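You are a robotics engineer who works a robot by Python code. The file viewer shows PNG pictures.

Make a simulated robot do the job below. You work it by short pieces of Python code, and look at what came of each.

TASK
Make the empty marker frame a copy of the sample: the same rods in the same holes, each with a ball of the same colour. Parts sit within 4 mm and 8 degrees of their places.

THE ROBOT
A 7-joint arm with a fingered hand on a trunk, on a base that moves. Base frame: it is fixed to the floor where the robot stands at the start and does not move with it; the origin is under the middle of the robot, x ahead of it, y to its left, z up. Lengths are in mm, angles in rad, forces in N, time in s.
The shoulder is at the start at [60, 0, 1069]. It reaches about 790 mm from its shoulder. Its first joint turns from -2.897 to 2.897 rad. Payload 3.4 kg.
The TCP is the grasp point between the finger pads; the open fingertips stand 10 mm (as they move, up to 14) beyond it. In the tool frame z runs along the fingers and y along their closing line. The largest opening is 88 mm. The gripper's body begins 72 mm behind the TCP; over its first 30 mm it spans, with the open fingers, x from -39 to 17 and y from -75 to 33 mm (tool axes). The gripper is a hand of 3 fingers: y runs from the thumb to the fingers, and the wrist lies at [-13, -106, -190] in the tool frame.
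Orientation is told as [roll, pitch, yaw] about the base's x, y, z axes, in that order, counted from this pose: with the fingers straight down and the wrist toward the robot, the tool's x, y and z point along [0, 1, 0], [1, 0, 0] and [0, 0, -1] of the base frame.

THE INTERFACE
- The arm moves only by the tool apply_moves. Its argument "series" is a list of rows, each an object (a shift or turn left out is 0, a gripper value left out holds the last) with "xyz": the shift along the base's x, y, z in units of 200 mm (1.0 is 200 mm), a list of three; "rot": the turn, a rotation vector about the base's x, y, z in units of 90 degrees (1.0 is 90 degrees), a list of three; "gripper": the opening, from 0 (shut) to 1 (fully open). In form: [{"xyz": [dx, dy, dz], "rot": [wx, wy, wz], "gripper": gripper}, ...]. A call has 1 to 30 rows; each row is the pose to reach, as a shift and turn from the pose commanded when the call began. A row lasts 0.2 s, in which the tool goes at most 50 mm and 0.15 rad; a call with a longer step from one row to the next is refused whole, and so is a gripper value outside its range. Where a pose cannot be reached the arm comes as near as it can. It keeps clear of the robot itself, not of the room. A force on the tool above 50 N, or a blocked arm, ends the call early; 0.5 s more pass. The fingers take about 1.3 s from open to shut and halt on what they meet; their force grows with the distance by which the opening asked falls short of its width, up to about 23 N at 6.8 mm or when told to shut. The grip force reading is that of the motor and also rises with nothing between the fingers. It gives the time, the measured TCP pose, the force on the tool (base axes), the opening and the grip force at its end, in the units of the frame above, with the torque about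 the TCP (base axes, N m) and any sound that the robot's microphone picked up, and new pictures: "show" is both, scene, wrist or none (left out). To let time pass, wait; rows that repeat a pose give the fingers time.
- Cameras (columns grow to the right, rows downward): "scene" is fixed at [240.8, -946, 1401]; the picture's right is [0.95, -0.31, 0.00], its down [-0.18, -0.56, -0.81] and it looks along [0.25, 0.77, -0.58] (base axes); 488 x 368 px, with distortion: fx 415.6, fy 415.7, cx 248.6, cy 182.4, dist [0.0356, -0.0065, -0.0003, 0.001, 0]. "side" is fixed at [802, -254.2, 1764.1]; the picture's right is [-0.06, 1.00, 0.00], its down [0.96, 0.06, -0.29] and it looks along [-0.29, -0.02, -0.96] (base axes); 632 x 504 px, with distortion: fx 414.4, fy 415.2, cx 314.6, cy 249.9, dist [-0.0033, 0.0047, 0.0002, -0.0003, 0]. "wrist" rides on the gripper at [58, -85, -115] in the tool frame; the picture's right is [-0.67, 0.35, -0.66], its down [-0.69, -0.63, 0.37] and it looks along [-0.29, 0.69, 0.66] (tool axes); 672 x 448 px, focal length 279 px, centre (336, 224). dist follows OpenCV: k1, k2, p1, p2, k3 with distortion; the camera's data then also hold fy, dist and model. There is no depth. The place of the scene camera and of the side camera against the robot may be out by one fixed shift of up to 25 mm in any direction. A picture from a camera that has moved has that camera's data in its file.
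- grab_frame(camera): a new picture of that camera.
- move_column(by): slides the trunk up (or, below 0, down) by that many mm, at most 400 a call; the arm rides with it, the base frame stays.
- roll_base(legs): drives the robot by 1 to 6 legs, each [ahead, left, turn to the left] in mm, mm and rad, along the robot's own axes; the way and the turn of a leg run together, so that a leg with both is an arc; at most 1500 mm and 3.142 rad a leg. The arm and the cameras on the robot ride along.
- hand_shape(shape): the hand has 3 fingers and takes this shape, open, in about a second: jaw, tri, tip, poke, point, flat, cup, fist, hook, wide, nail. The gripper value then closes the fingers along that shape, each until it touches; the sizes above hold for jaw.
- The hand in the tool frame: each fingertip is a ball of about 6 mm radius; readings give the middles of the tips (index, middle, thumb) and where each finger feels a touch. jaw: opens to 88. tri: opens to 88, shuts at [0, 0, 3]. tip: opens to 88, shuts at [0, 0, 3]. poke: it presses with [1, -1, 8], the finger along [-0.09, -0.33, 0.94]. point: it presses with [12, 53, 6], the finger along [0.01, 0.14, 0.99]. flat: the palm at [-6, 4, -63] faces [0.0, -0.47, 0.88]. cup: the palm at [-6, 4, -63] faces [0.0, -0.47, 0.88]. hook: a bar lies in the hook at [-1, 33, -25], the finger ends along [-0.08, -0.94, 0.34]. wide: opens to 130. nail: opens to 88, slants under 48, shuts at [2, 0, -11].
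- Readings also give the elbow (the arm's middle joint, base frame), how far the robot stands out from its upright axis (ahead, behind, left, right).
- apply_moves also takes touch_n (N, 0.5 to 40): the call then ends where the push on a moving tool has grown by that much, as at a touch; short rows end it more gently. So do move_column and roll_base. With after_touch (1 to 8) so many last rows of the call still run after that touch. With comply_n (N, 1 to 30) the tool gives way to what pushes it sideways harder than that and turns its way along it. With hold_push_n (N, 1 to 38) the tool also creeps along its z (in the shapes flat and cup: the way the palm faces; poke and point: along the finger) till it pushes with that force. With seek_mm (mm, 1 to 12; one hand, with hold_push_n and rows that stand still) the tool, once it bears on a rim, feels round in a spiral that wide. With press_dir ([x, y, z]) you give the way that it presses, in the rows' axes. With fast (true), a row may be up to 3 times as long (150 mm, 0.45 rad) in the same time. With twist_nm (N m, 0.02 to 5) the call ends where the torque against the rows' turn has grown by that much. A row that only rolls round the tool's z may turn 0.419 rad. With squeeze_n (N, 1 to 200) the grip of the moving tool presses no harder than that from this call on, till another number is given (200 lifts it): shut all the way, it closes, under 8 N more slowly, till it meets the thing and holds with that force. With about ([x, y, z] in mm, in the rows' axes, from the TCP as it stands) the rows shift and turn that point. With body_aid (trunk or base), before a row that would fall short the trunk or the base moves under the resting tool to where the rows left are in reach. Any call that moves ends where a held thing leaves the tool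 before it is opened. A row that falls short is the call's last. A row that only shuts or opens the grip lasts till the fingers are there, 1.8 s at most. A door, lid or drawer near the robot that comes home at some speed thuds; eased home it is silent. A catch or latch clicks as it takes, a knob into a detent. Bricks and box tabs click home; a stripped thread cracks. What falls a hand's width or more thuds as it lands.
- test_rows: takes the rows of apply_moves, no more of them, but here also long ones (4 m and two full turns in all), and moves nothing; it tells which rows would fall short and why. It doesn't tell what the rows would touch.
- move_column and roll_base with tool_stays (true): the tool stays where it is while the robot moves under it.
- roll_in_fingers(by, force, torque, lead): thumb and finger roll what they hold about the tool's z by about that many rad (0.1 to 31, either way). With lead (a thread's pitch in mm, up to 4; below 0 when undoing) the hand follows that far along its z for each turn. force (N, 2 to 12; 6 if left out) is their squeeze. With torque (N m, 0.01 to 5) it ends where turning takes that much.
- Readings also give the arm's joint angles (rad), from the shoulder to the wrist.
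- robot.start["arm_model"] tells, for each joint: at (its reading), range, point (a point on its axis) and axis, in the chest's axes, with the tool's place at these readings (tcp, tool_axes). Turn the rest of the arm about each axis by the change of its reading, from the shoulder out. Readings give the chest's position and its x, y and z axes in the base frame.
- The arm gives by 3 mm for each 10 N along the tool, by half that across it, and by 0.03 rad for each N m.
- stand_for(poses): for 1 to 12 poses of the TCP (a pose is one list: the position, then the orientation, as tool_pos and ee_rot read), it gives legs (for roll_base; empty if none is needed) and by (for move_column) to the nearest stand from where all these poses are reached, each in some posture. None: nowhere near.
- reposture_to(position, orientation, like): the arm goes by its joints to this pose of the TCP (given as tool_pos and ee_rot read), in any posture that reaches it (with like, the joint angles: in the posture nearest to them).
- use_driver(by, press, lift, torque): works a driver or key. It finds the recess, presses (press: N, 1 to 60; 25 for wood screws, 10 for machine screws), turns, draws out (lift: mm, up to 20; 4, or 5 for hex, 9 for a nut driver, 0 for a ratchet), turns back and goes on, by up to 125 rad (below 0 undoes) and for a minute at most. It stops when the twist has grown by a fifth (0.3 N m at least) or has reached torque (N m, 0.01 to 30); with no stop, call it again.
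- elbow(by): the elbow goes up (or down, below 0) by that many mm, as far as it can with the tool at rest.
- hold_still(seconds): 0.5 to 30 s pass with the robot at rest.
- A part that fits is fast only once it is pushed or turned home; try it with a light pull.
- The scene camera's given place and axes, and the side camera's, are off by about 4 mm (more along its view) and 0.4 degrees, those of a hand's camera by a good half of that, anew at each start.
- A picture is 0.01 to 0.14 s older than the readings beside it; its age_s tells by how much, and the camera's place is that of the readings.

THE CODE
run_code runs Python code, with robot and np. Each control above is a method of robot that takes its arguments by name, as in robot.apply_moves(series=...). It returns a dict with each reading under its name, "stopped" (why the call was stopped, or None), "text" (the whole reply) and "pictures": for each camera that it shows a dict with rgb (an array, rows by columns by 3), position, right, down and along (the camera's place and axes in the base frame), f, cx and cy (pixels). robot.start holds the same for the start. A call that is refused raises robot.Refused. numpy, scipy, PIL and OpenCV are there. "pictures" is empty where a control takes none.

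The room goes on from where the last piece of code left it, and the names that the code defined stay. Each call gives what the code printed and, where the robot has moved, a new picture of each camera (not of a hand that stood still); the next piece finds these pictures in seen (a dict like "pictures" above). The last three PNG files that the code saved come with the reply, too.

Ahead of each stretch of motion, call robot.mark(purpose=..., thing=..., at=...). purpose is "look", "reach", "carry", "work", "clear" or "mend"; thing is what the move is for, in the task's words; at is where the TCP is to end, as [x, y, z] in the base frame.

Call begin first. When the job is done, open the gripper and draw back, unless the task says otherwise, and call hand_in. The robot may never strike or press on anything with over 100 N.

Request:
begin()

```text
The code runs in /workdir/runs/start0.
clock: 0.0
tool_pos: [123.6, -343.1, 1059.9]
ee_rot: [0.0, -0.001, -0.002]
ft_force: [-0.4, 0.2, -0.5]
ft_torque: [-0.03, -0.01, 0.0]
finger_gap: 87.7
grasp_force: 0.2
shape: jaw
fingertips: [[4.7, 49.3, 2.0], [-9.0, 49.9, 3.3], [0.1, -50.3, 1.1]]
joint angles: [-0.192, -0.407, -1.651, 1.847, 0.255, 1.208, -1.564]
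elbow: [-36.0, -54.0, 1307.0]
trunk travel left (down, up): [-542.0, 48.0]
robot x, y, heading: [-0.1, 0.1, -0.001]
stands out: [245.0, 245.0, 237.0, 391.0]
chest position: [-1.4, 1.0, 1069.5]
chest axes: [[1.0, 0.0, 0.0011], [0.0, 1.0, 0.0], [-0.0011, 0.0, 1.0]]
at 0 s; pictures: scene, wrist, side
```

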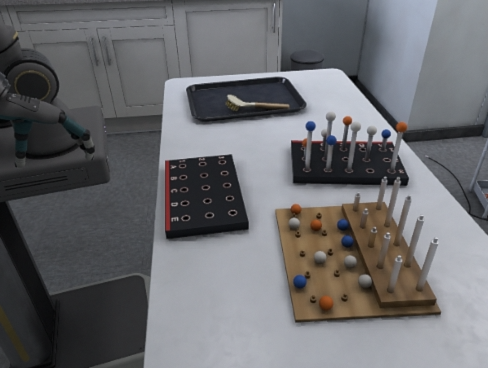

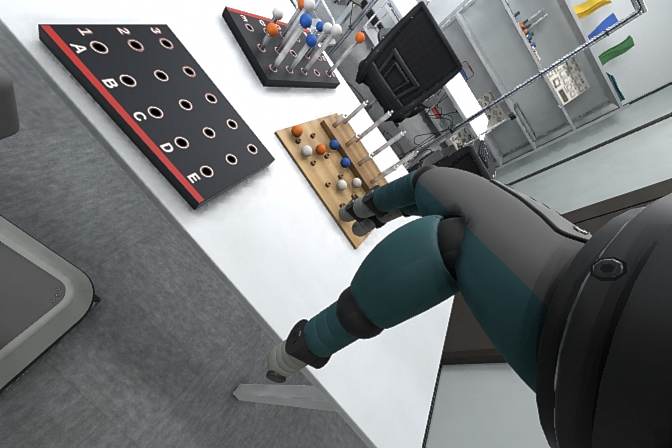

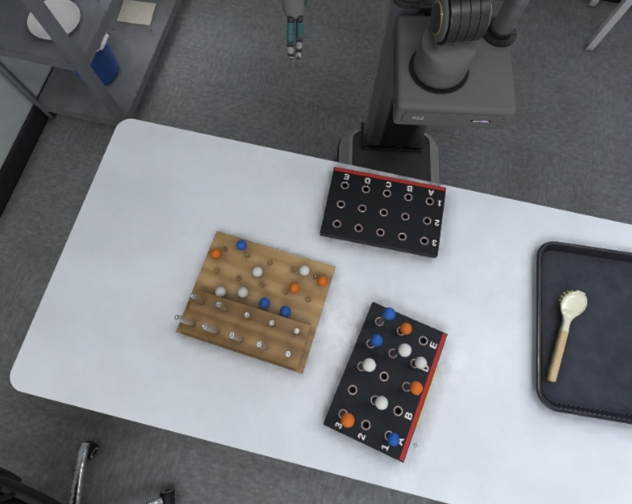

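```python
from PIL import Image
import cv2, json
st=robot.start
print(st.keys())
print(st['text'] if 'text' in st else '')
print(st['arm_model'])
for k,p in st['pictures'].items():
    print(k,{a:(b if a!='rgb' else b.shape) for a,b in p.items()})
def crop(img,x0,y0,x1,y1,s,name):
    im=Image.fromarray(np.asarray(img).astype(np.uint8)).crop((x0,y0,x1,y1))
    im=im.resize((int((x1-x0)*s),int((y1-y0)*s)),Image.LANCZOS); im.save(name)
P=st['pictures']
crop(P['side']['rgb'],310,290,460,470,6,'a.png')
crop(P['side']['rgb'],165,220,345,385,6,'b.png')
crop(P['scene']['rgb'],265,100,455,330,5,'c.png')
```

```text
dict_keys(['stopped', 'text', 'clock', 'tool_pos', 'ee_rot', 'ft_force', 'ft_torque', 'finger_gap', 'grasp_force', 'shape', 'fingertips', 'joint angles', 'elbow', 'trunk travel left (down, up)', 'robot x, y, heading', 'stands out', 'chest position', 'chest axes', 'pictures', 'arm_model'])
clock: 0.0
tool_pos: [123.6, -343.1, 1059.9]
ee_rot: [0.0, -0.001, -0.002]
ft_force: [-0.4, 0.2, -0.5]
ft_torque: [-0.03, -0.01, 0.0]
finger_gap: 87.7
grasp_force: 0.2
shape: jaw
fingertips: [[4.7, 49.3, 2.0], [-9.0, 49.9, 3.3], [0.1, -50.3, 1.1]]
joint angles: [-0.192, -0.407, -1.651, 1.847, 0.255, 1.208, -1.564]
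elbow: [-36.0, -54.0, 1307.0]
trunk travel left (down, up): [-542.0, 48.0]
robot x, y, heading: [-0.1, 0.1, -0.001]
stands out: [245.0, 245.0, 237.0, 391.0]
chest position: [-1.4, 1.0, 1069.5]
chest axes: [[1.0, 0.0, 0.0011], [0.0, 1.0, 0.0], [-0.0011, 0.0, 1.0]]
{'at': [-0.19181, -0.40649, -1.65161, 1.84586, 0.25447, 1.20777, -1.56469], 'range': [[-2.86234, 2.86234], [-1.46608, 2.05949], [-2.56563, 2.56563], [0.03491, 2.56563], [-2.86234, 2.86234], [-2.00713, 2.00713], [-3.00197, 3.00197]], 'point': [[61.0, 0.0, -153.2], [61.2, 0.0, 0.3], [30.9, -5.9, 72.1], [-35.6, -53.6, 238.5], [-25.6, -158.3, 240.6], [20.4, -355.7, 181.3], [62.5, -355.7, 125.4]], 'axis': [[-0.0011, 0.0, -1.0], [-0.1906, 0.9817, 0.0002], [-0.3871, -0.0754, 0.919], [0.9146, 0.0952, 0.393], [0.2179, -0.9348, -0.2805], [0.7994, 0.006, 0.6007], [0.6008, 0.0, -0.7994]], 'slides': [False, False, False, False, False, False, False], 'tcp': [126.1, -343.0, -8.6], 'tool_axes': [[0.0001, 1.0, 0.0], [1.0, -0.0001, -0.0013], [-0.0013, 0.0, -1.0]]}
scene {'position': array([ 240.8, -946. , 1401. ]), 'right': array([ 0.9511, -0.309 ,  0.    ]), 'down': array([-0.1807, -0.556 , -0.8113]), 'along': array([ 0.2507,  0.7716, -0.5846]), 'f': 415.6, 'cx': 248.6, 'cy': 182.4, 'fy': 415.7, 'dist': array([ 0.0356, -0.0065, -0.0003,  0.001 ,  0.    ]), 'model': 'radial', 'age_s': 0.033, 'rgb': (368, 488, 3)}
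wrist {'position': array([  38.2, -284. , 1176.1]), 'right': array([ 0.3473, -0.6692,  0.657 ]), 'down': array([-0.6285, -0.6861, -0.3665]), 'along': array([ 0.6959, -0.2856, -0.6588]), 'f': 278.7, 'cx': 336.0, 'cy': 224.0, 'age_s': 0.055, 'rgb': (448, 672, 3)}
side {'position': array([ 802. , -254.2, 1764.1]), 'right': array([-0.0593,  0.9982,  0.    ]), 'down': array([ 0.9552,  0.0567, -0.2904]), 'along': array([-0.2899, -0.0172, -0.9569]), 'f': 414.4, 'cx': 314.6, 'cy': 249.9, 'fy': 415.2, 'dist': array([-0.0033,  0.0047,  0.0002, -0.0003,  0.    ]), 'model': 'radial', 'age_s': 0.045, 'rgb': (504, 632, 3)}
at 0 s; pictures: a.png, b.png, c.png
```

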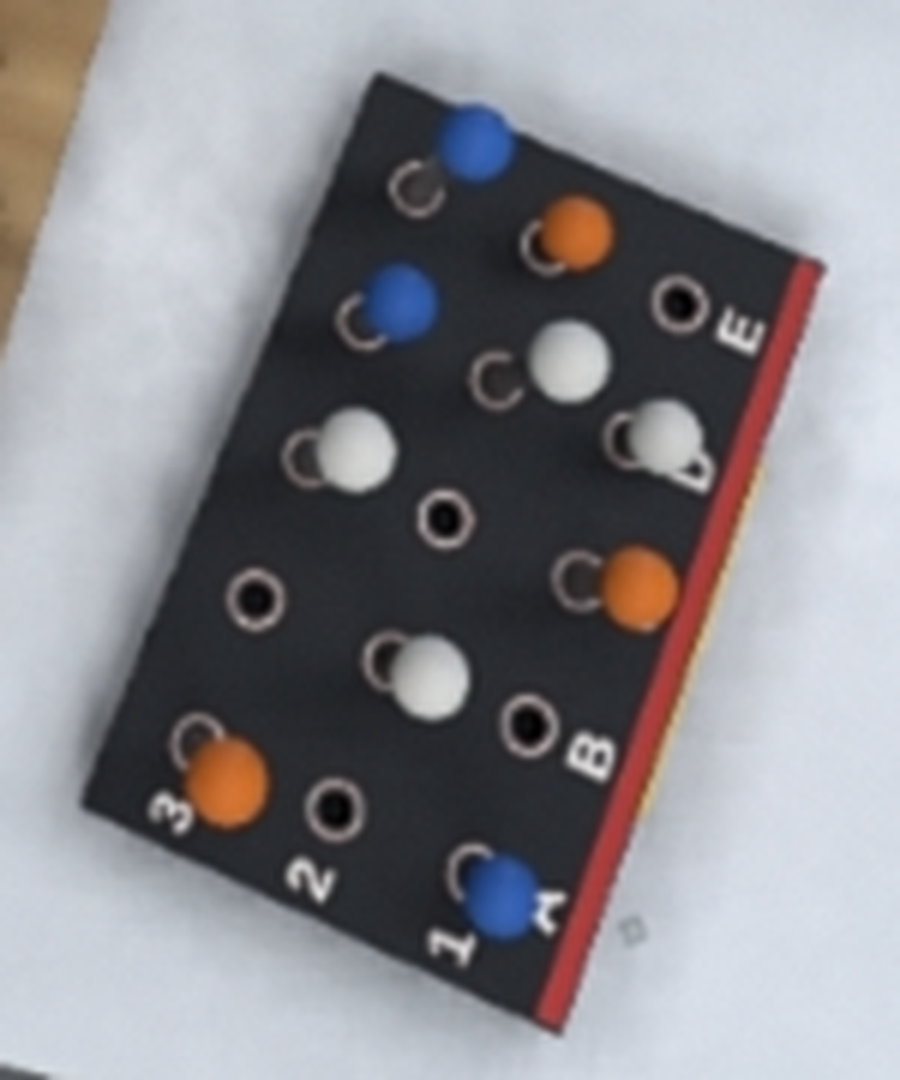

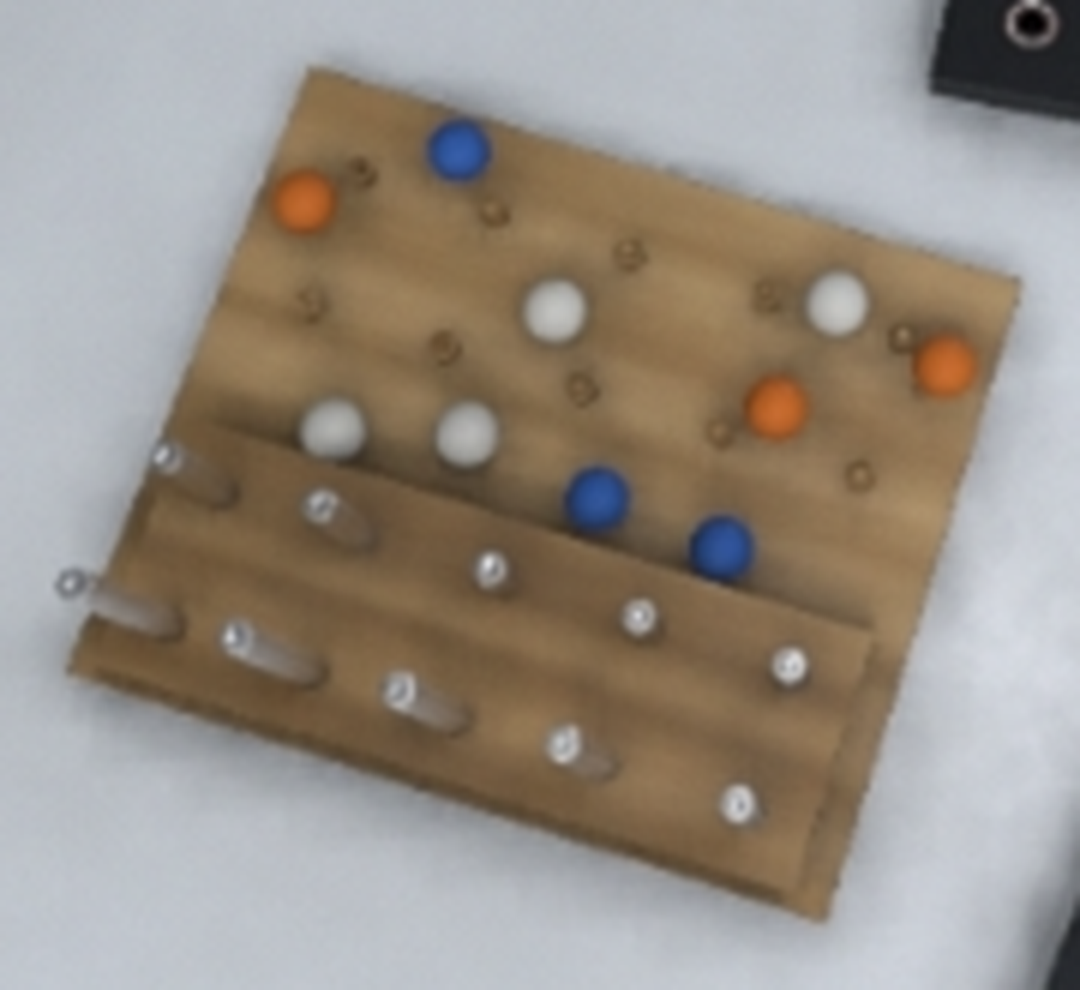

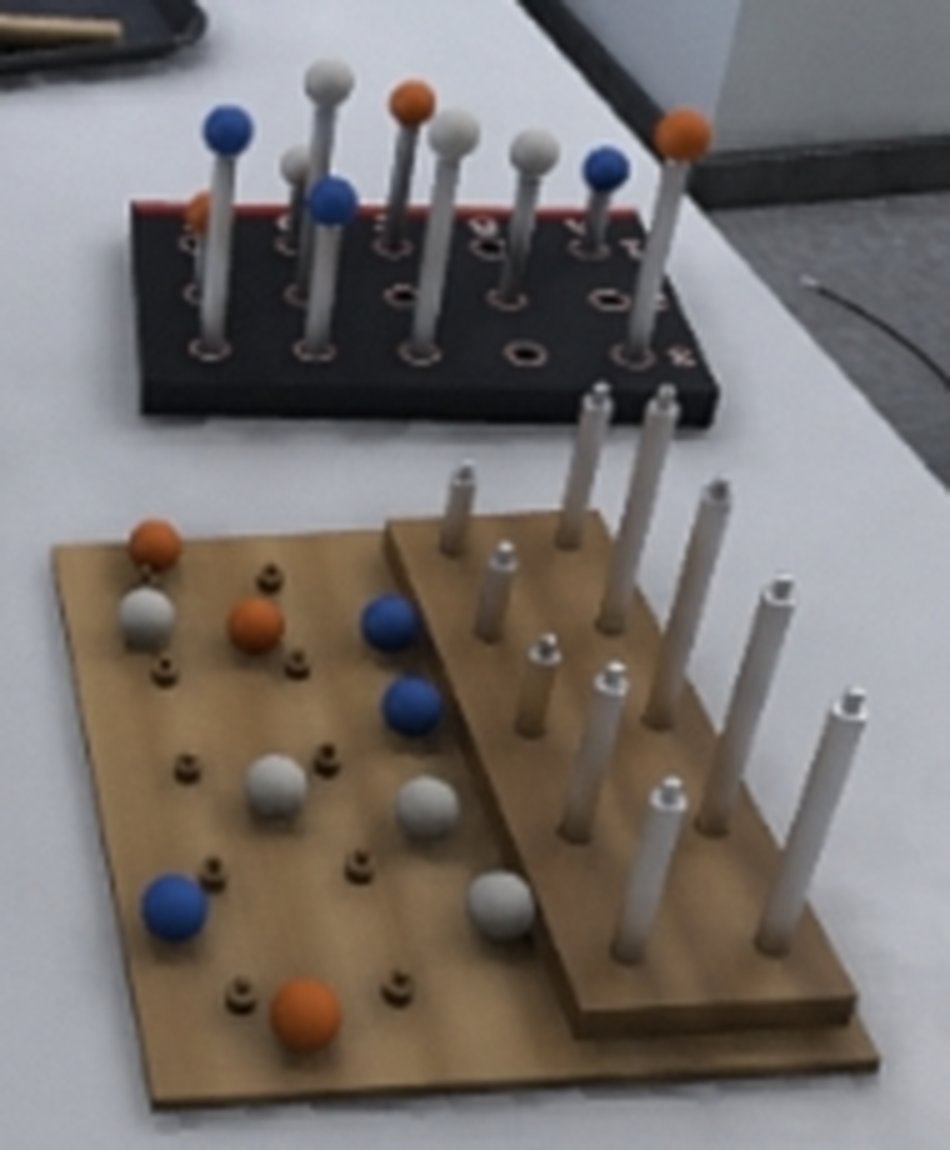

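```python
def avg(cam,n=8):
    fs=[]
    for i in range(n):
        r=robot.grab_frame(camera=cam)
        p=r['pictures'][cam] if 'pictures' in r else r
        fs.append(p['rgb'].astype(np.float32))
    q=dict(p); q['rgb']=np.mean(fs,0); q['sd']=np.std(fs,0).mean()
    return q
r=robot.grab_frame(camera='side'); print(r.keys(), r.get('text'))
S0=avg('side',10); C0=avg('scene',10); W0=avg('wrist',10)
print(S0['sd'],C0['sd'],W0['sd'])
crop(W0['rgb'],265,90,425,255,7,'a.png')
crop(W0['rgb'],215,0,375,100,7,'b.png')
crop(C0['rgb'],270,195,385,325,9,'c.png')
```

```text
dict_keys(['stopped', 'text', 'taken', 'pictures']) taken
0.74750966 0.70640147 2.960311
at 0 s; pictures: a.png, b.png, c.png
```

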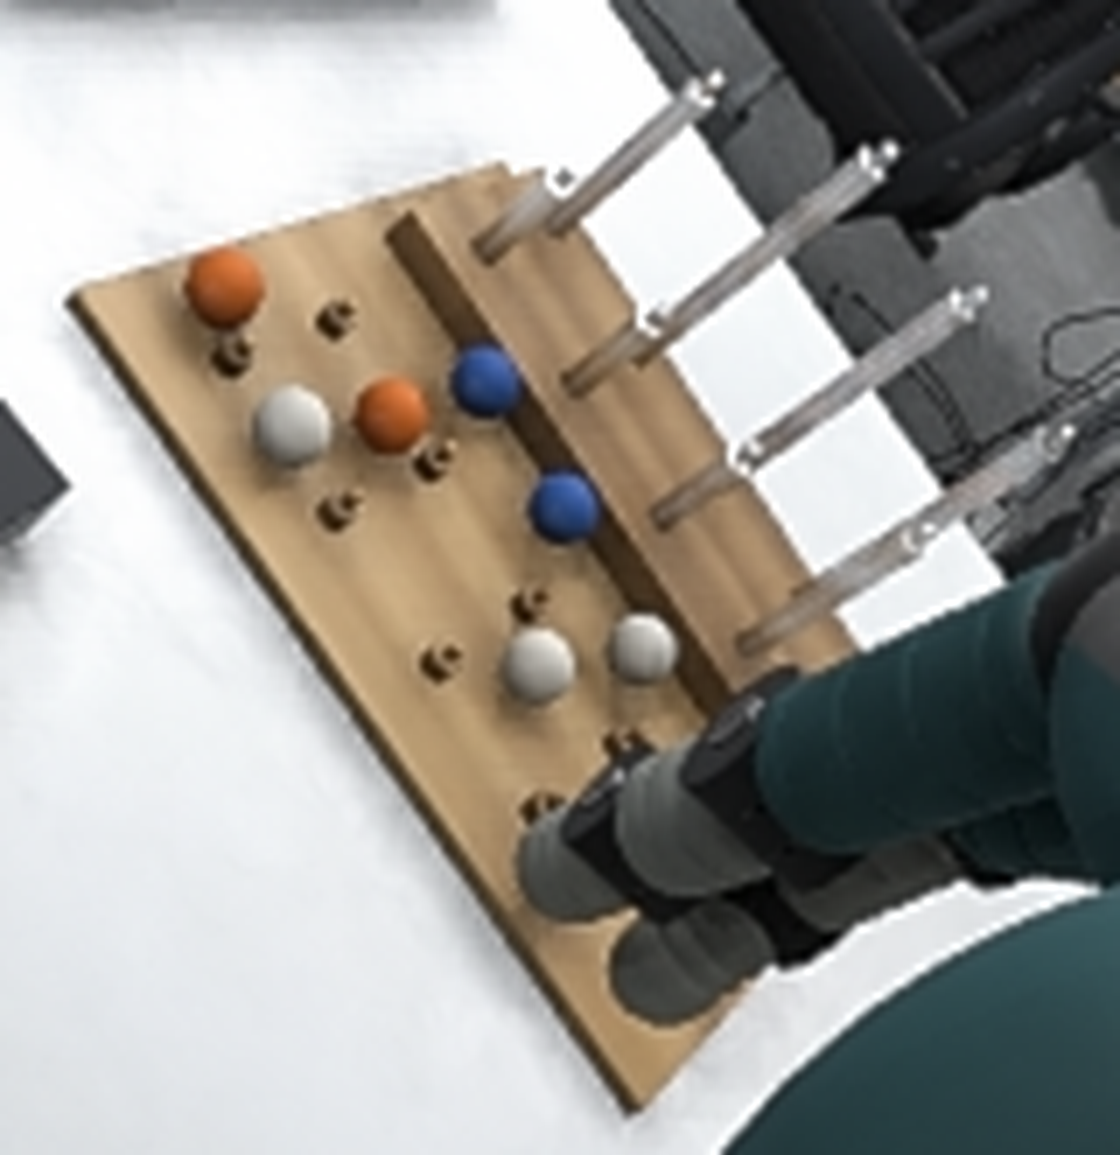

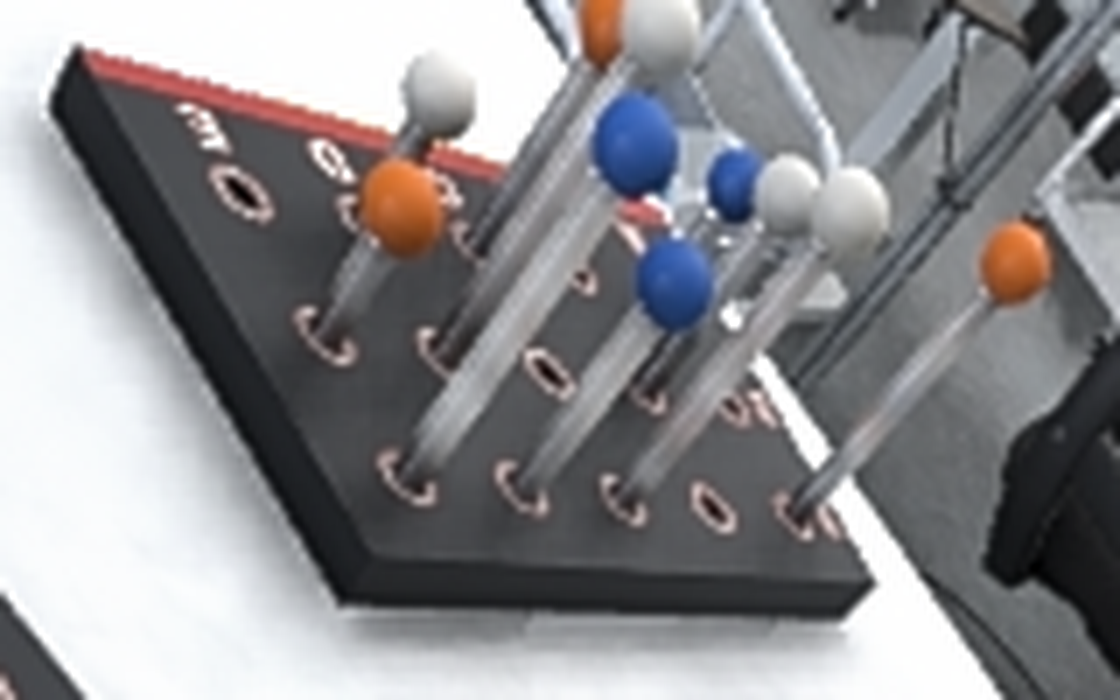

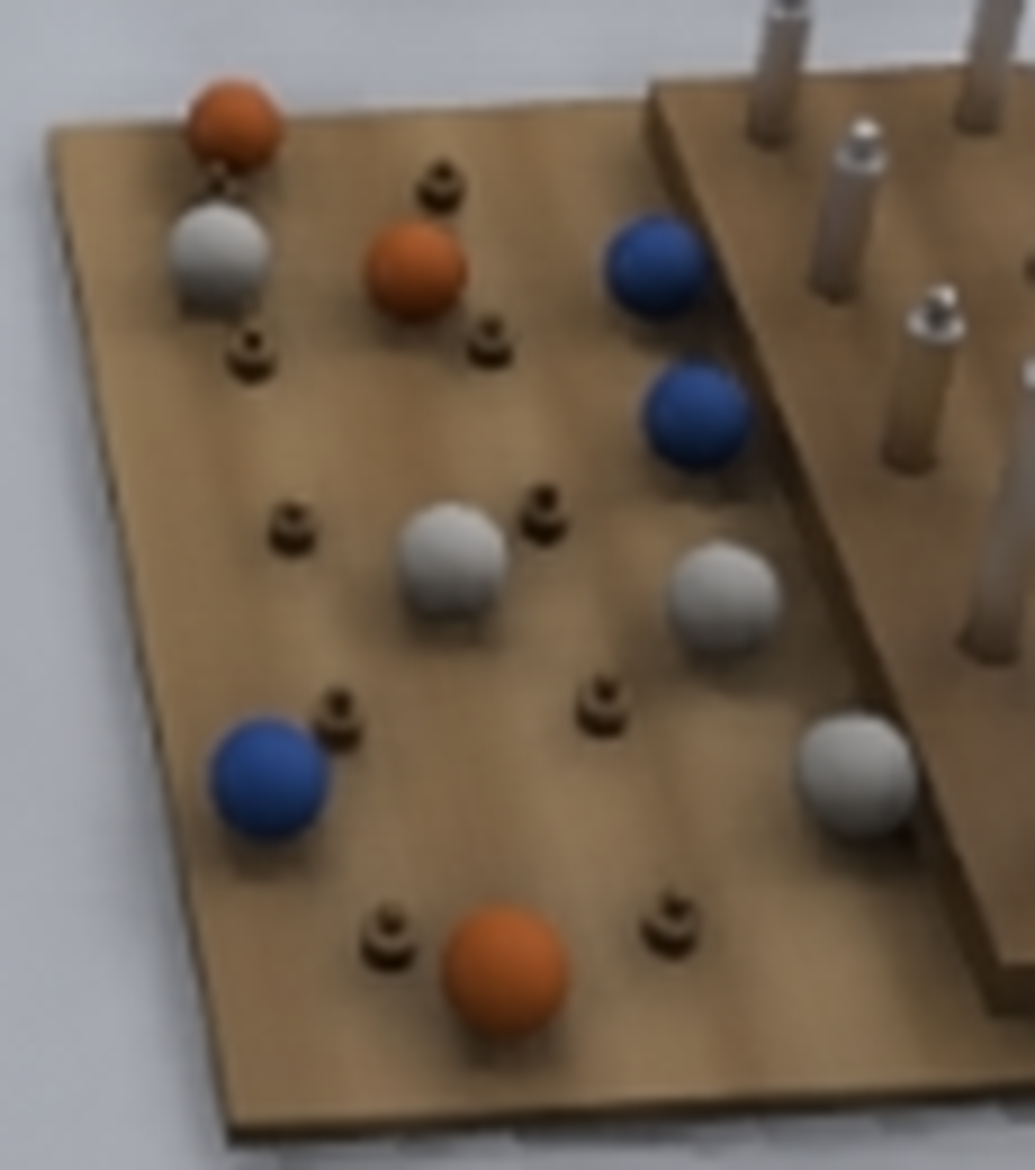

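```python
from scipy.optimize import least_squares
from scipy.spatial.transform import Rotation as Rot
def camR(p):
    R=np.array([p['right'],p['down'],p['along']],float)
    U,_,Vt=np.linalg.svd(R); return U@Vt
def proj(p,X):
    X=np.atleast_2d(np.array(X,float))
    c=(X-p['position'])@camR(p).T
    x=c[:,0]/c[:,2]; y=c[:,1]/c[:,2]
    if 'dist' in p:
        k1,k2,p1,p2,k3=p['dist']; r2=x*x+y*y
        f=1+k1*r2+k2*r2**2+k3*r2**3
        x,y=x*f+2*p1*x*y+p2*(r2+2*x*x), y*f+p1*(r2+2*y*y)+2*p2*x*y
    return np.stack([p['f']*x+p['cx'],p.get('fy',p['f'])*y+p['cy']],1)
def ray(p,uv):
    uv=np.atleast_2d(np.array(uv,float))
    K=np.array([[p['f'],0,p['cx']],[0,p.get('fy',p['f']),p['cy']],[0,0,1]])
    n=cv2.undistortPoints(uv.reshape(-1,1,2),K,np.array(p.get('dist',np.zeros(5)),float)).reshape(-1,2)
    d=np.c_[n,np.ones(len(n))]@camR(p)
    return d/np.linalg.norm(d,axis=1,keepdims=True)
def onz(p,uv,z):
    d=ray(p,uv); t=(z-p['position'][2])/d[:,2]
    return p['position']+d*t[:,None]
def tri(obs):
    A=np.zeros((3,3)); b=np.zeros(3)
    for p,uv in obs:
        d=ray(p,uv)[0]; M=np.eye(3)-np.outer(d,d); A+=M; b+=M@p['position']
    X=np.linalg.solve(A,b)
    return X,[np.round(proj(p,X)[0]-uv,2) for p,uv in obs]
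# pixel coordinates: continuous with pixel centre at +0.5 (crop coords)
def cS1(x,y): return np.array([310+x/6,290+y/6])
def cS2(x,y): return np.array([165+x/6,220+y/6])
def cC(x,y): return np.array([265+x/5,100+y/5])
def cW1(x,y): return np.array([265+x/7,90+y/7])
def cW2(x,y): return np.array([215+x/7,0+y/7])
sample={'E3':(cS1(476,143),cC(228,130),cW2(636,143)),
'E2':(cS1(577,233),None,cW2(402,207)),
'D3':(cS1(400,302),cC(333,201),cW2(675,283)),
'D2':(cS1(569,362),cC(329,83),cW2(660,25)),
'D1':(cS1(666,437),cC(299,166),cW2(441,94)),
'C3':(cS1(356,450),cC(454,133),cW2(851,208)),
'C1':(cS1(640,588),cC(412,103),None),
'B2':(cS1(430,677),cC(534,152),cW2(787,195)),
'A3':(cS1(227,783),cC(683,135),cW2(1015,263)),
'A1':(cS1(500,896),cC(606,169),cW2(737,184))}
for k,(s,c,w) in sample.items():
    if c is not None: print(k,'SC',*[np.round(a,1) for a in tri([(S0,s),(C0,c)])])
    if w is not None: print(k,'  SW',*[np.round(a,1) for a in tri([(S0,s),(W0,w)])])
rods={'n1':(cS2(790,665),cC(464,469)),'n2':(cS2(639,616),cC(505,549)),'n3':(cS2(491,567),cC(548,641)),'n4':(cS2(320,505),cC(614,669)),'n5':(cS2(165,455),cC(671,784)),
'f1':(cS2(738,803),cC(601,390)),'f2':(cS2(563,743),cC(667,391)),'f3':(cS2(398,690),cC(720,485)),'f4':(cS2(234,636),cC(784,581)),'f5':(cS2(69,582),cC(854,694))}
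for k,(s,c) in rods.items(): print(k,*[np.round(a,1) for a in tri([(S0,s),(C0,c)])])
balls={'o1':(cS2(945,367),cC(155,545),cW1(224,287)),'w1':(cS2(838,303),cC(146,616),cW1(292,424)),'o2':(cS2(777,408),cC(255,625),cW1(392,415)),
'b1':(cS2(722,548),cC(390,622),cW1(486,381)),'b2':(cS2(597,499),cC(412,705),cW1(564,507)),'w2':(cS2(555,311),cC(276,785),cW1(539,665)),'w3':(cS2(467,434),cC(427,807),cW1(643,648)),
'w4':(cS2(333,429),cC(500,905),None),'b3':(cS2(459,151),cC(175,907),None),'o3':(cS2(304,202),cC(306,1014),None)}
for k,(s,c,w) in balls.items():
    print(k,'SC',*[np.round(a,1) for a in tri([(S0,s),(C0,c)])])
    if w is not None: print(k,'  SW',*[np.round(a,1) for a in tri([(S0,s),(W0,w)])])
crop(S0['rgb'],310,160,455,265,7,'a.png')
crop(C0['rgb'],155,145,260,245,9,'b.png')
crop(W0['rgb'],30,15,285,215,4.5,'c.png')
```

```text
E3 SC [ 673.1 -109.   906.5] [[-0.8  1.2]
 [-1.1 -0.4]]
E3   SW [ 673.  -114.5  914.3] [[-2.9  0.4]
 [-1.8 -2.9]]
E2   SW [691.9 -63.6 834.3] [[-2.8  0.5]
 [-1.9 -2.8]]
D3 SC [ 725.3 -129.2  867.4] [[-1.1  1.4]
 [-1.4 -0.4]]
D3   SW [ 723.9 -134.4  874.7] [[-3.   0.3]
 [-1.8 -2.7]]
D2 SC [744.8 -77.4 906. ] [[-1.   1.3]
 [-1.2 -0.4]]
D2   SW [743.8 -82.9 914.1] [[-2.9  0.4]
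 [-1.6 -2.8]]
D1 SC [763.4 -25.4 826.2] [[-0.8  1.1]
 [-1.  -0.3]]
D1   SW [762.8 -32.2 834.9] [[-3.   0.5]
 [-1.8 -2.8]]
C3 SC [ 777.3 -148.4  907.1] [[-1.   1.2]
 [-1.2 -0.3]]
C3   SW [ 775.9 -153.6  915.3] [[-3.1  0.2]
 [-1.6 -2.5]]
C1 SC [816.2 -45.6 867.2] [[-1.1  1.4]
 [-1.3 -0.3]]
B2 SC [ 848.9 -117.1  867.9] [[-1.1  1.4]
 [-1.3 -0.3]]
B2   SW [ 846.6 -121.9  874.8] [[-3.   0.2]
 [-1.4 -2.2]]
A3 SC [ 882.1 -187.4  907.7] [[-1.   1.2]
 [-1.2 -0.2]]
A3   SW [ 879.8 -192.6  914.2] [[-3.4  0. ]
 [-1.5 -2.3]]
A1 SC [920.7 -86.2 828.7] [[-1.2  1.5]
 [-1.4 -0.3]]
A1   SW [917.7 -90.9 835.1] [[-2.9  0.2]
 [-1.3 -2.1]]
n1 [ 710.  -301.5  823.4] [[-0.7  0.8]
 [-1.1 -0.3]]
n2 [ 695.8 -359.4  825.3] [[-0.8  0.9]
 [-1.3 -0.3]]
n3 [ 681.  -416.8  825.5] [[-0.9  1. ]
 [-1.5 -0.4]]
n4 [ 666.7 -474.1  864.3] [[-0.7  0.7]
 [-1.1 -0.2]]
n5 [ 651.6 -532.5  865.4] [[-0.6  0.5]
 [-1.  -0.2]]
f1 [ 763.2 -314.6  864.8] [[-1.   1. ]
 [-1.4 -0.3]]
f2 [ 748.6 -372.2  905.8] [[-0.9  0.9]
 [-1.2 -0.2]]
f3 [ 733.9 -430.2  903.1] [[-0.8  0.7]
 [-1.1 -0.2]]
f4 [ 719.3 -488.   905. ] [[-0.8  0.7]
 [-1.2 -0.2]]
f5 [ 704.1 -546.5  905.9] [[-0.6  0.5]
 [-1.  -0.2]]
o1 SC [ 582.5 -249.9  771. ] [[-0.8  1.1]
 [-1.3 -0.4]]
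o1   SW [ 581.4 -254.3  777.7] [[-2.6 -0.1]
 [-2.  -2.1]]
w1 SC [ 558.3 -295.3  770.9] [[-0.8  1.1]
 [-1.4 -0.5]]
w1   SW [ 557.3 -299.4  778.7] [[-2.6 -0.2]
 [-2.  -2.1]]
o2 SC [ 603.1 -316.9  771.1] [[-0.8  0.9]
 [-1.2 -0.4]]
o2   SW [ 601.9 -321.3  778.6] [[-2.7 -0.3]
 [-2.  -2. ]]
b1 SC [ 661.2 -334.7  772.1] [[-0.9  1. ]
 [-1.3 -0.4]]
b1   SW [ 659.4 -338.7  779. ] [[-2.7 -0.3]
 [-1.8 -1.8]]
b2 SC [ 644.3 -386.1  772.3] [[-0.8  0.8]
 [-1.2 -0.3]]
b2   SW [ 642.6 -389.8  779.2] [[-2.6 -0.4]
 [-1.8 -1.7]]
w2 SC [ 568.  -410.6  771.7] [[-0.7  0.8]
 [-1.2 -0.4]]
w2   SW [ 566.7 -414.1  779.2] [[-2.5 -0.5]
 [-1.9 -1.8]]
w3 SC [ 620.9 -441.   772.1] [[-0.7  0.8]
 [-1.2 -0.4]]
w3   SW [ 619.3 -444.3  779.7] [[-2.5 -0.6]
 [-1.8 -1.7]]
w4 SC [ 622.1 -495.4  772.2] [[-0.7  0.7]
 [-1.3 -0.4]]
b3 SC [ 502.  -457.4  771.8] [[-0.7  0.8]
 [-1.3 -0.4]]
o3 SC [ 527.5 -519.1  772. ] [[-0.6  0.6]
 [-1.1 -0.4]]
at 0 s; pictures: a.png, b.png, c.png
```

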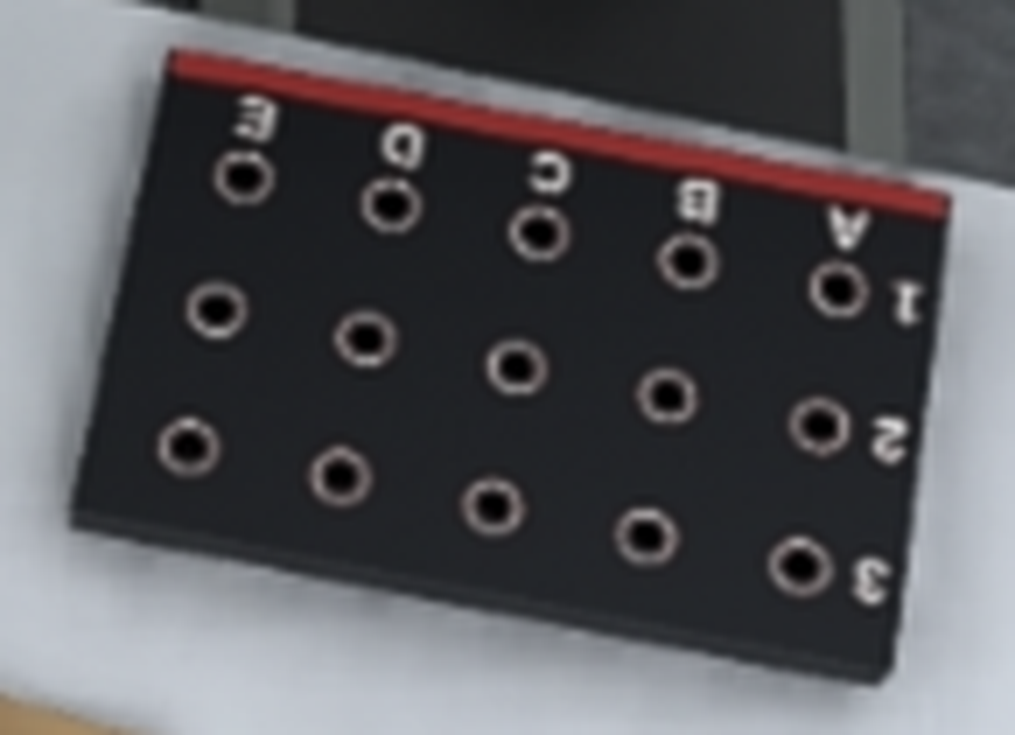

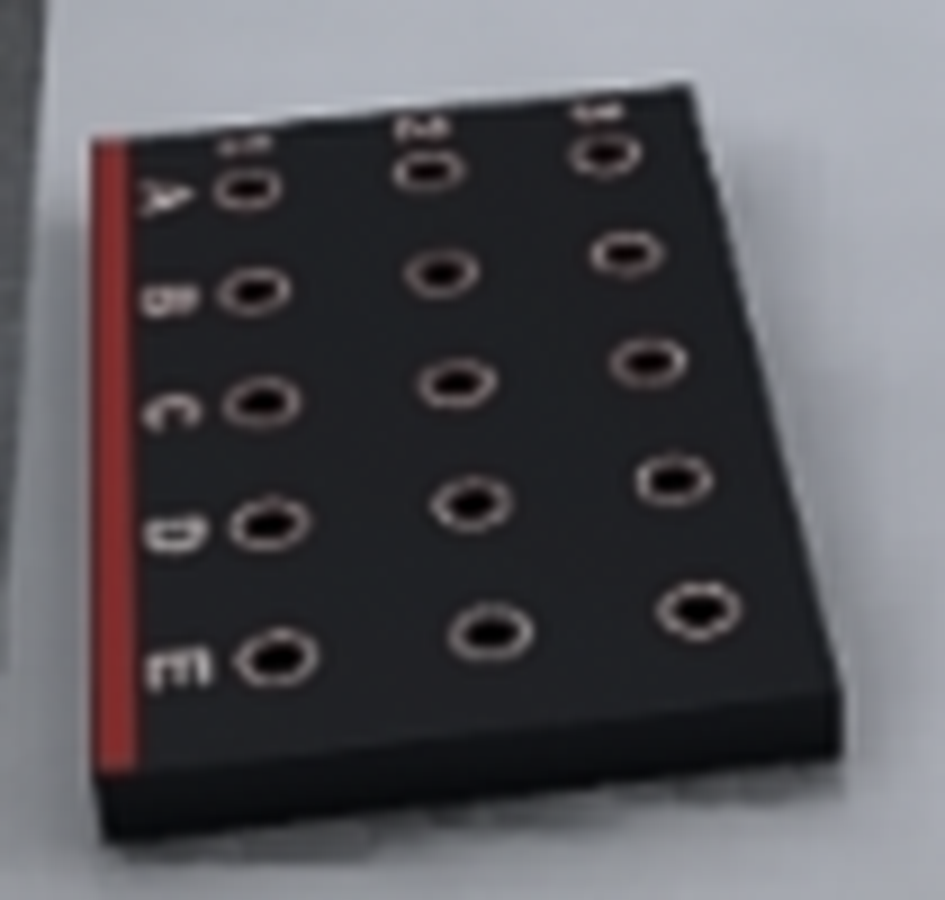

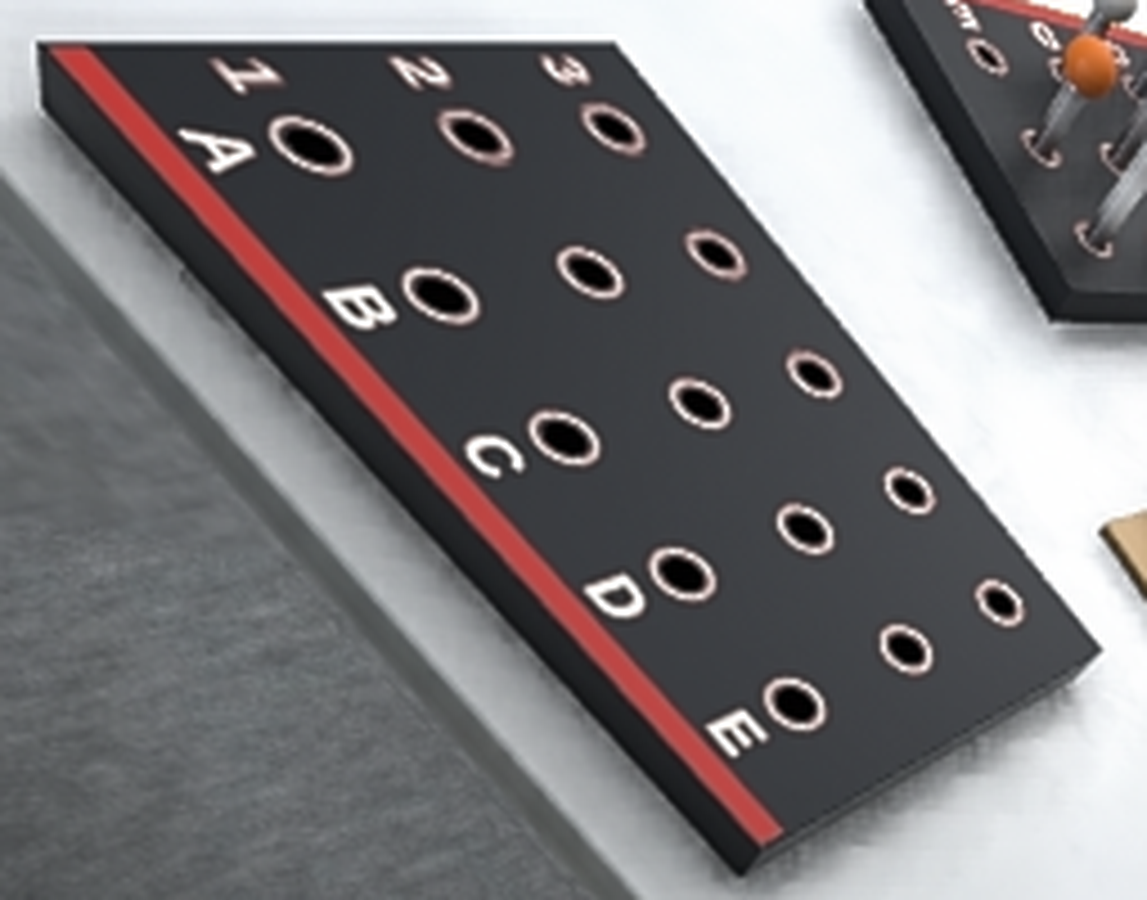

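```python
from scipy.ndimage import map_coordinates, gaussian_filter
from scipy.optimize import minimize
def samp(img,uv,order=1):
    img=np.asarray(img,np.float32)
    if img.ndim==2: return map_coordinates(img,[uv[...,1]-0.5,uv[...,0]-0.5],order=order,mode='nearest')
    return np.stack([map_coordinates(img[...,c],[uv[...,1]-0.5,uv[...,0]-0.5],order=order,mode='nearest') for c in range(3)],-1)
def rect(p,c,half,res=0.25,order=3):
    g=np.arange(-half,half+1e-6,res)
    X,Y=np.meshgrid(g,g,indexing='ij')
    Pn=np.stack([c[0]+X,c[1]+Y,np.full_like(X,c[2])],-1)
    uv=proj(p,Pn.reshape(-1,3)).reshape(X.shape+(2,))
    return samp(p['rgb'],uv,order),g
def find_hole(p,c,R=8.5,rng=5):
    im,g=rect(p,c,14+rng,0.25,3); gr=im.mean(-1).astype(np.float32)
    gg=np.arange(-13,13.01,0.25); r=np.hypot(*np.meshgrid(gg,gg))
    T=np.exp(-((r-R)/1.6)**2).astype(np.float32)
    T-= 0.25*(r<5.5)
    m=cv2.matchTemplate(gr,T.astype(np.float32),cv2.TM_CCOEFF_NORMED)
    i,j=np.unravel_index(m.argmax(),m.shape); sc=m[i,j]
    def sub(a,b,c_): 
        d=a-2*b+c_; return 0 if d==0 else 0.5*(a-c_)/d
    if not(0<i<m.shape[0]-1 and 0<j<m.shape[1]-1): return None,0
    di=sub(*m[i-1:i+2,j]); dj=sub(*m[i,j-1:j+2])
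    X=np.array([c[0]+g[0]+13+(i+di)*0.25,c[1]+g[0]+13+(j+dj)*0.25,c[2]])
    return proj(p,X)[0],sc
def find_ball(p,c,R=12.5,rng=0.35,it=3,dbg=False):
    d0=np.array(c,float)-p['position']; dist=np.linalg.norm(d0); d=d0/dist; a=np.arcsin(R/dist)
    pxa=1/p['f']
    for k in range(it):
        e1=np.cross(d,[0.3,0.5,0.1]); e1/=np.linalg.norm(e1); e2=np.cross(d,e1)
        th=np.linspace(0,2*np.pi,72,endpoint=False); w=max(a*rng/(1+k*0.5),1.8*pxa)
        rr=np.linspace(a-w,a+w,41)
        D=np.cos(rr)[None,:,None]*d+np.sin(rr)[None,:,None]*(np.cos(th)[:,None,None]*e1+np.sin(th)[:,None,None]*e2)
        uv=proj(p,p['position']+D.reshape(-1,3)*500).reshape(72,41,2)
        v=samp(p['rgb'],uv,3)
        gq=np.linalg.norm(np.gradient(v,axis=1),axis=-1)
        gq=gaussian_filter(gq,(0,1.0))
        j=gq.argmax(1); s=gq.max(1); ok=(j>0)&(j<40)
        x=rr[j]*np.cos(th); y=rr[j]*np.sin(th); wt=np.sqrt(np.minimum(s/np.percentile(s,70),1))*ok
        f=least_squares(lambda q:wt*(np.hypot(x-q[0],y-q[1])-q[2])/pxa,[0,0,a],loss='cauchy',f_scale=0.25,x_scale=pxa)
        d=d+f.x[0]*e1+f.x[1]*e2; d/=np.linalg.norm(d); a=f.x[2]
    inl=np.mean((np.abs(f.fun)<0.4)&ok)
    return proj(p,p['position']+d*500)[0],a,inl
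HS={'E1':(244,177),'D1':(391,205),'C1':(539,233),'B1':(688,261),'A1':(838,289),'E2':(217,310),'D2':(366,339),'C2':(516,367),'B2':(667,396),'A2':(820,425),'E3':(189,446),'D3':(340,476),'C3':(493,506),'B3':(646,536),'A3':(800,566)}
HC={'A1':(248,189),'A2':(428,171),'A3':(605,153),'B1':(254,291),'B2':(441,273),'B3':(627,253),'C1':(262,402),'C2':(457,383),'C3':(648,362),'D1':(270,524),'D2':(471,503),'D3':(674,480),'E1':(277,657),'E2':(490,633),'E3':(699,609)}
HW={'A1':(311,145),'A2':(476,138),'A3':(613,129),'B1':(441,295),'B2':(590,272),'B3':(716,254),'C1':(564,437),'C2':(700,403),'C3':(814,374),'D1':(682,573),'D2':(805,528),'D3':(909,490),'E1':(795,703),'E2':(906,649),'E3':(1000,603)}
OBS=[]  # (camkey, name, uv, sigma)
CAM={'S':S0,'C':C0,'W0':W0}
for k in HS:
    for ck,uv in (('S',np.array([310,160])+np.array(HS[k])/7),('C',np.array([155,145])+np.array(HC[k])/9),('W0',np.array([30,15])+np.array(HW[k])/4.5)):
        c=onz(CAM[ck],uv,775)[0]
        u,sc=find_hole(CAM[ck],c)
        print(k,ck,np.round(u-uv,2),round(float(sc),2),end=' | ')
        OBS.append((ck,'h'+k,u,0.2))
    print()
for nm,dd in (('s',sample),('',balls)):
  for k,t in dd.items():
    X=tri([(S0,t[0]),(C0,t[1])])[0] if t[1] is not None else tri([(S0,t[0]),(W0,t[2])])[0]
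    for ck,uv in zip(('S','C','W0'),t):
        if uv is None: continue
        p=CAM[ck]; dist=np.linalg.norm(X-p['position'])
        u,a,inl=find_ball(p,p['position']+ray(p,uv)[0]*dist)
        print(nm+k,ck,np.round(u-uv,2),'R',round(np.sin(a)*dist,2),round(inl,2),end=' | ')
        if inl>0.6 and np.abs(u-uv).max()<0.7: OBS.append((ck,nm+k,u,0.2))
        else: OBS.append((ck,nm+k,uv,0.5))
    print()
```

```text
E1 S [0.02 0.06] 0.85 | E1 C [0.06 0.14] 0.89 | E1 W0 [0.19 0.28] 0.87 | 
D1 S [0.04 0.06] 0.86 | D1 C [-0.07  0.08] 0.87 | D1 W0 [0.25 0.27] 0.87 | 
C1 S [0.04 0.05] 0.85 | C1 C [0.06 0.05] 0.83 | C1 W0 [0.3  0.29] 0.87 | 
B1 S [0.09 0.07] 0.88 | B1 C [0.11 0.04] 0.84 | B1 W0 [0.11 0.11] 0.88 | 
A1 S [0.08 0.11] 0.88 | A1 C [0.01 0.01] 0.84 | A1 W0 [0.19 0.15] 0.87 | 
E2 S [-0.04  0.09] 0.87 | E2 C [ 0.19 -0.  ] 0.87 | E2 W0 [0.22 0.05] 0.87 | 
D2 S [-0.02  0.01] 0.87 | D2 C [0.12 0.14] 0.84 | D2 W0 [0.28 0.32] 0.87 | 
C2 S [0.08 0.08] 0.9 | C2 C [0.04 0.06] 0.84 | C2 W0 [0.26 0.27] 0.88 | 
B2 S [0.12 0.04] 0.91 | B2 C [0.15 0.09] 0.8 | B2 W0 [0.28 0.27] 0.88 | 
A2 S [0.05 0.12] 0.89 | A2 C [0.01 0.04] 0.81 | A2 W0 [ 0.12 -0.39] 0.88 | 
E3 S [-0.06  0.08] 0.86 | E3 C [0.08 0.15] 0.87 | E3 W0 [ 0.2  -0.01] 0.88 | 
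D3 S [0.07 0.1 ] 0.88 | D3 C [-0.04  0.05] 0.86 | D3 W0 [0.19 0.33] 0.88 | 
C3 S [0.04 0.13] 0.91 | C3 C [0.17 0.02] 0.81 | C3 W0 [0.3  0.33] 0.89 | 
B3 S [0.08 0.05] 0.89 | B3 C [-0.06  0.07] 0.83 | B3 W0 [0.14 0.1 ] 0.88 | 
A3 S [0.06 0.03] 0.86 | A3 C [0.15 0.15] 0.77 | A3 W0 [ 0.27 -0.08] 0.88 | 
sE3 S [ 0.05 -0.2 ] R 12.62 0.85 | sE3 C [0.03 0.21] R 12.39 1.0 | sE3 W0 [-0.01  0.66] R 12.7 0.96 | 
sE2 S [-0.21  0.02] R 12.81 0.76 | sE2 W0 [0.21 0.17] R 12.96 0.67 | 
sD3 S [-0.01  0.11] R 12.61 0.79 | sD3 C [-0.34  0.12] R 12.69 0.85 | sD3 W0 [-0.06  0.17] R 12.72 0.72 | 
sD2 S [ 0.07 -0.09] R 13.0 1.0 | sD2 C [-0.02  0.04] R 12.53 0.9 | sD2 W0 [0.6  0.57] R 13.82 0.42 | 
sD1 S [-0.15  0.04] R 13.0 0.78 | sD1 C [1.28 0.  ] R 13.57 0.67 | sD1 W0 [-0.19  0.34] R 12.36 0.79 | 
sC3 S [-0.03  0.  ] R 13.02 0.97 | sC3 C [-0.16  0.12] R 12.8 0.74 | sC3 W0 [-0.22  1.01] R 13.3 0.74 | 
sC1 S [-0.31  0.05] R 13.0 0.82 | sC1 C [0.06 0.24] R 12.36 0.97 | 
sB2 S [-0.02  0.07] R 13.03 1.0 | sB2 C [0.09 0.22] R 12.53 0.92 | sB2 W0 [0.21 0.43] R 12.78 0.81 | 
sA3 S [-0.11 -0.23] R 12.97 0.82 | sA3 C [-0.16  0.21] R 12.42 0.79 | sA3 W0 [0.05 0.28] R 12.95 0.88 | 
sA1 S [0.13 0.  ] R 12.93 0.68 | sA1 C [0.01 0.2 ] R 12.36 1.0 | sA1 W0 [-0.12  0.38] R 12.09 0.71 | 
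o1 S [0.35 0.43] R 11.54 0.6 | o1 C [-0.01  0.43] R 12.72 0.92 | o1 W0 [-0.02  0.15] R 13.0 0.92 | 
w1 S [-0.1  0.2] R 11.98 1.0 | w1 C [ 0.04 -0.38] R 11.7 0.69 | w1 W0 [-0.11  0.62] R 12.96 0.74 | 
o2 S [-0.02  0.02] R 10.26 0.9 | o2 C [0.13 0.43] R 12.95 0.89 | o2 W0 [-0.24  0.36] R 12.66 0.96 | 
b1 S [-0.1   0.31] R 13.2 0.75 | b1 C [-0.02  0.62] R 12.99 0.68 | b1 W0 [0.   0.29] R 13.09 0.81 | 
b2 S [ 0.16 -0.09] R 12.67 0.69 | b2 C [-0.09  0.63] R 12.61 0.94 | b2 W0 [-0.09  0.38] R 12.95 0.76 | 
w2 S [ 0.05 -0.  ] R 11.87 1.0 | w2 C [ 0.18 -0.2 ] R 11.76 0.74 | w2 W0 [-0.38  0.44] R 13.16 0.68 | 
w3 S [0.05 0.2 ] R 11.89 1.0 | w3 C [ 0.28 -0.28] R 11.42 0.86 | w3 W0 [-0.39  0.44] R 13.03 0.81 | 
w4 S [0.07 0.31] R 11.79 0.88 | w4 C [0.12 0.09] R 12.48 0.92 | 
b3 S [-0.   -0.05] R 12.94 0.85 | b3 C [-0.12  0.34] R 12.82 0.97 | 
o3 S [-0.4 -0.5] R 11.64 0.62 | o3 C [-0.12  0.46] R 13.0 0.83 |
at 0 s; pictures: none, as the robot has not moved
```

```python
def toolR(rpy): 
    return Rot.from_euler('xyz',rpy).as_matrix()@np.array([[0,1,0],[1,0,0],[0,0,-1.]])
R0=toolR(st['ee_rot']); 
print(R0.T@(W0['position']-st['tool_pos']), camR(W0)@R0)
def adj(p,d):
    q=dict(p); R=camR(p); q['position']=p['position']+R.T@d[:3]
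    R2=Rot.from_rotvec(d[3:]).as_matrix()@R
    q['right'],q['down'],q['along']=R2; return q
COL='ABCDE'
def gridpt(g,k,pitch):
    i=COL.index(k[0])-2; j=int(k[1])-2
    c,s=np.cos(g[3]),np.sin(g[3]); a=j*pitch[0]; b=-i*pitch[1]
    return np.array([g[0]+c*a-s*b,g[1]+s*a+c*b,g[2]])
LEN={'E3':2,'E2':0,'D3':1,'D2':2,'D1':0,'C3':2,'C1':1,'B2':1,'A3':2,'A1':0}
CLR={'E3':'b','E2':'o','D3':'b','D2':'w','D1':'w','C3':'w','C1':'o','B2':'w','A3':'o','A1':'b'}
bn=list(balls)
def unpack(x):
    o={}; o['sh']=x[0:3]; o['S']=x[3:9]; o['C']=x[9:15]; o['W']=x[15:21]; o['g']=x[21:25]; o['pitch']=x[25:27]; o['gs']=x[27:31]; o['dl']=x[31]; o['bz']=x[32]; o['b']=x[33:53].reshape(10,2); return o
def cams(o):
    c={}
    for k in CAM:
        if k in 'SC':
            q=adj(CAM[k],o[k]); q['position']=q['position']+o['sh']; c[k]=q
        else: c[k]=adj(CAM[k],o['W'])
    return c
def pt(o,n):
    if n[0]=='h': return gridpt(o['g'],n[1:],o['pitch'])
    if n[0]=='s': return gridpt(o['gs'],n[1:],o['pitch'])+[0,0,o['dl']*LEN[n[1:]]]
    return np.r_[o['b'][bn.index(n)],o['bz']]
def res(x):
    o=unpack(x); c=cams(o); r=[]
    for ck,n,uv,s in OBS: r+=list((proj(c[ck],pt(o,n))[0]-uv)/(s if n[0]=='h' else s*1.5))
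    r+=list(o['sh']/12)
    for k in 'SC': r+=list(o[k]/[2.5,2.5,5,0.005,0.005,0.005])
    r+=list(o['W']/[1.5,1.5,2.5,0.003,0.003,0.003])
    return np.array(r)
x0=np.zeros(53); x0[21:25]=[420,-90,775,-0.2]; x0[25:27]=55; x0[27:31]=[797,-97,828,-1.9]; x0[31]=40; x0[32]=772
x0[33:]=np.array([tri([(S0,balls[k][0]),(C0,balls[k][1])])[0][:2] for k in bn]).ravel()
f=least_squares(res,x0,x_scale='jac'); xs=f.x; o=unpack(xs)
sd=unpack(np.sqrt(np.diag(np.linalg.inv(f.jac.T@f.jac))))
np.set_printoptions(suppress=True,precision=3,linewidth=160)
for k in o: print(k,o[k],'+-',sd[k] if k!='b' else '')
print(np.sqrt(np.mean(f.fun**2)))
CC=cams(o)
for k,(s,c) in rods.items(): print(k,*[np.round(a,1) for a in tri([(CC['S'],s),(CC['C'],c)])])
for k in HS: print(k,pt(o,'h'+k))
```

```text
[  58.92908191  -85.40178638 -116.28545991] [[-0.66845156  0.34930744 -0.65662534]
 [-0.68730524 -0.62749311  0.36587417]
 [-0.2842253   0.69587119  0.65952957]]
sh [  4.619 -13.571   4.404] +- [3.847 3.485 3.589]
S [ 0.041 -0.484  2.196 -0.    -0.001 -0.002] +- [2.305 2.236 3.839 0.002 0.002 0.002]
C [ 0.968 -0.286 -2.35  -0.003  0.008 -0.006] +- [2.147 2.377 3.688 0.002 0.002 0.002]
W [-0.212 -0.075 -0.182  0.     0.001 -0.002] +- [1.49  1.489 2.45  0.002 0.002 0.002]
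g [ 397.101 -113.267  781.204   -0.147] +- [2.856 2.094 3.052 0.002]
pitch [54.703 55.685] +- [0.313 0.308]
gs [ 797.799 -108.733  832.853   -1.932] +- [4.549 2.485 2.976 0.003]
dl 39.870007304609935 +- 0.33311339753636654
bz 775.9483879707722 +- 3.075610711129218
b [[ 583.229 -260.469]
 [ 559.646 -305.754]
 [ 604.074 -327.81 ]
 [ 662.523 -345.68 ]
 [ 645.118 -396.848]
 [ 569.377 -420.772]
 [ 622.705 -451.247]
 [ 623.737 -505.833]
 [ 502.831 -468.116]
 [ 527.84  -530.495]] +- 
0.3750512162224239
n1 [ 711.2 -312.3  828.5] [[ 0.1 -0.2]
 [ 0.2  0. ]]
n2 [ 697.  -370.2  830.2] [[-0.  0.]
 [-0. -0.]]
n3 [ 682.3 -427.5  830.1] [[-0.2  0.2]
 [-0.2 -0.1]]
n4 [ 668.3 -485.   868.7] [[-0.  0.]
 [-0. -0.]]
n5 [ 653.2 -543.4  869.5] [[ 0.1 -0.1]
 [ 0.1  0. ]]
f1 [ 764.4 -325.7  869.8] [[-0.1  0.1]
 [-0.1 -0. ]]
f2 [ 750.1 -383.3  910.6] [[-0.1  0.1]
 [-0.1 -0. ]]
f3 [ 735.4 -441.2  907.7] [[-0.  0.]
 [-0. -0.]]
f4 [ 720.9 -499.   909.3] [[-0.1  0.1]
 [-0.2 -0. ]]
f5 [ 705.7 -557.6  910. ] [[ 0.  -0. ]
 [ 0.1  0. ]]
E1 [ 326.629 -215.391  781.204]
D1 [ 334.81  -160.31   781.204]
C1 [ 342.991 -105.23   781.204]
B1 [351.172 -50.15  781.204]
A1 [359.353   4.93  781.204]
E2 [ 380.738 -223.428  781.204]
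D2 [ 388.919 -168.347  781.204]
C2 [ 397.101 -113.267  781.204]
B2 [405.282 -58.187 781.204]
A2 [413.463  -3.107 781.204]
E3 [ 434.848 -231.465  781.204]
D3 [ 443.029 -176.384  781.204]
C3 [ 451.21  -121.304  781.204]
B3 [459.392 -66.224 781.204]
A3 [467.573 -11.144 781.204]
at 0 s; pictures: none, as the robot has not moved
```

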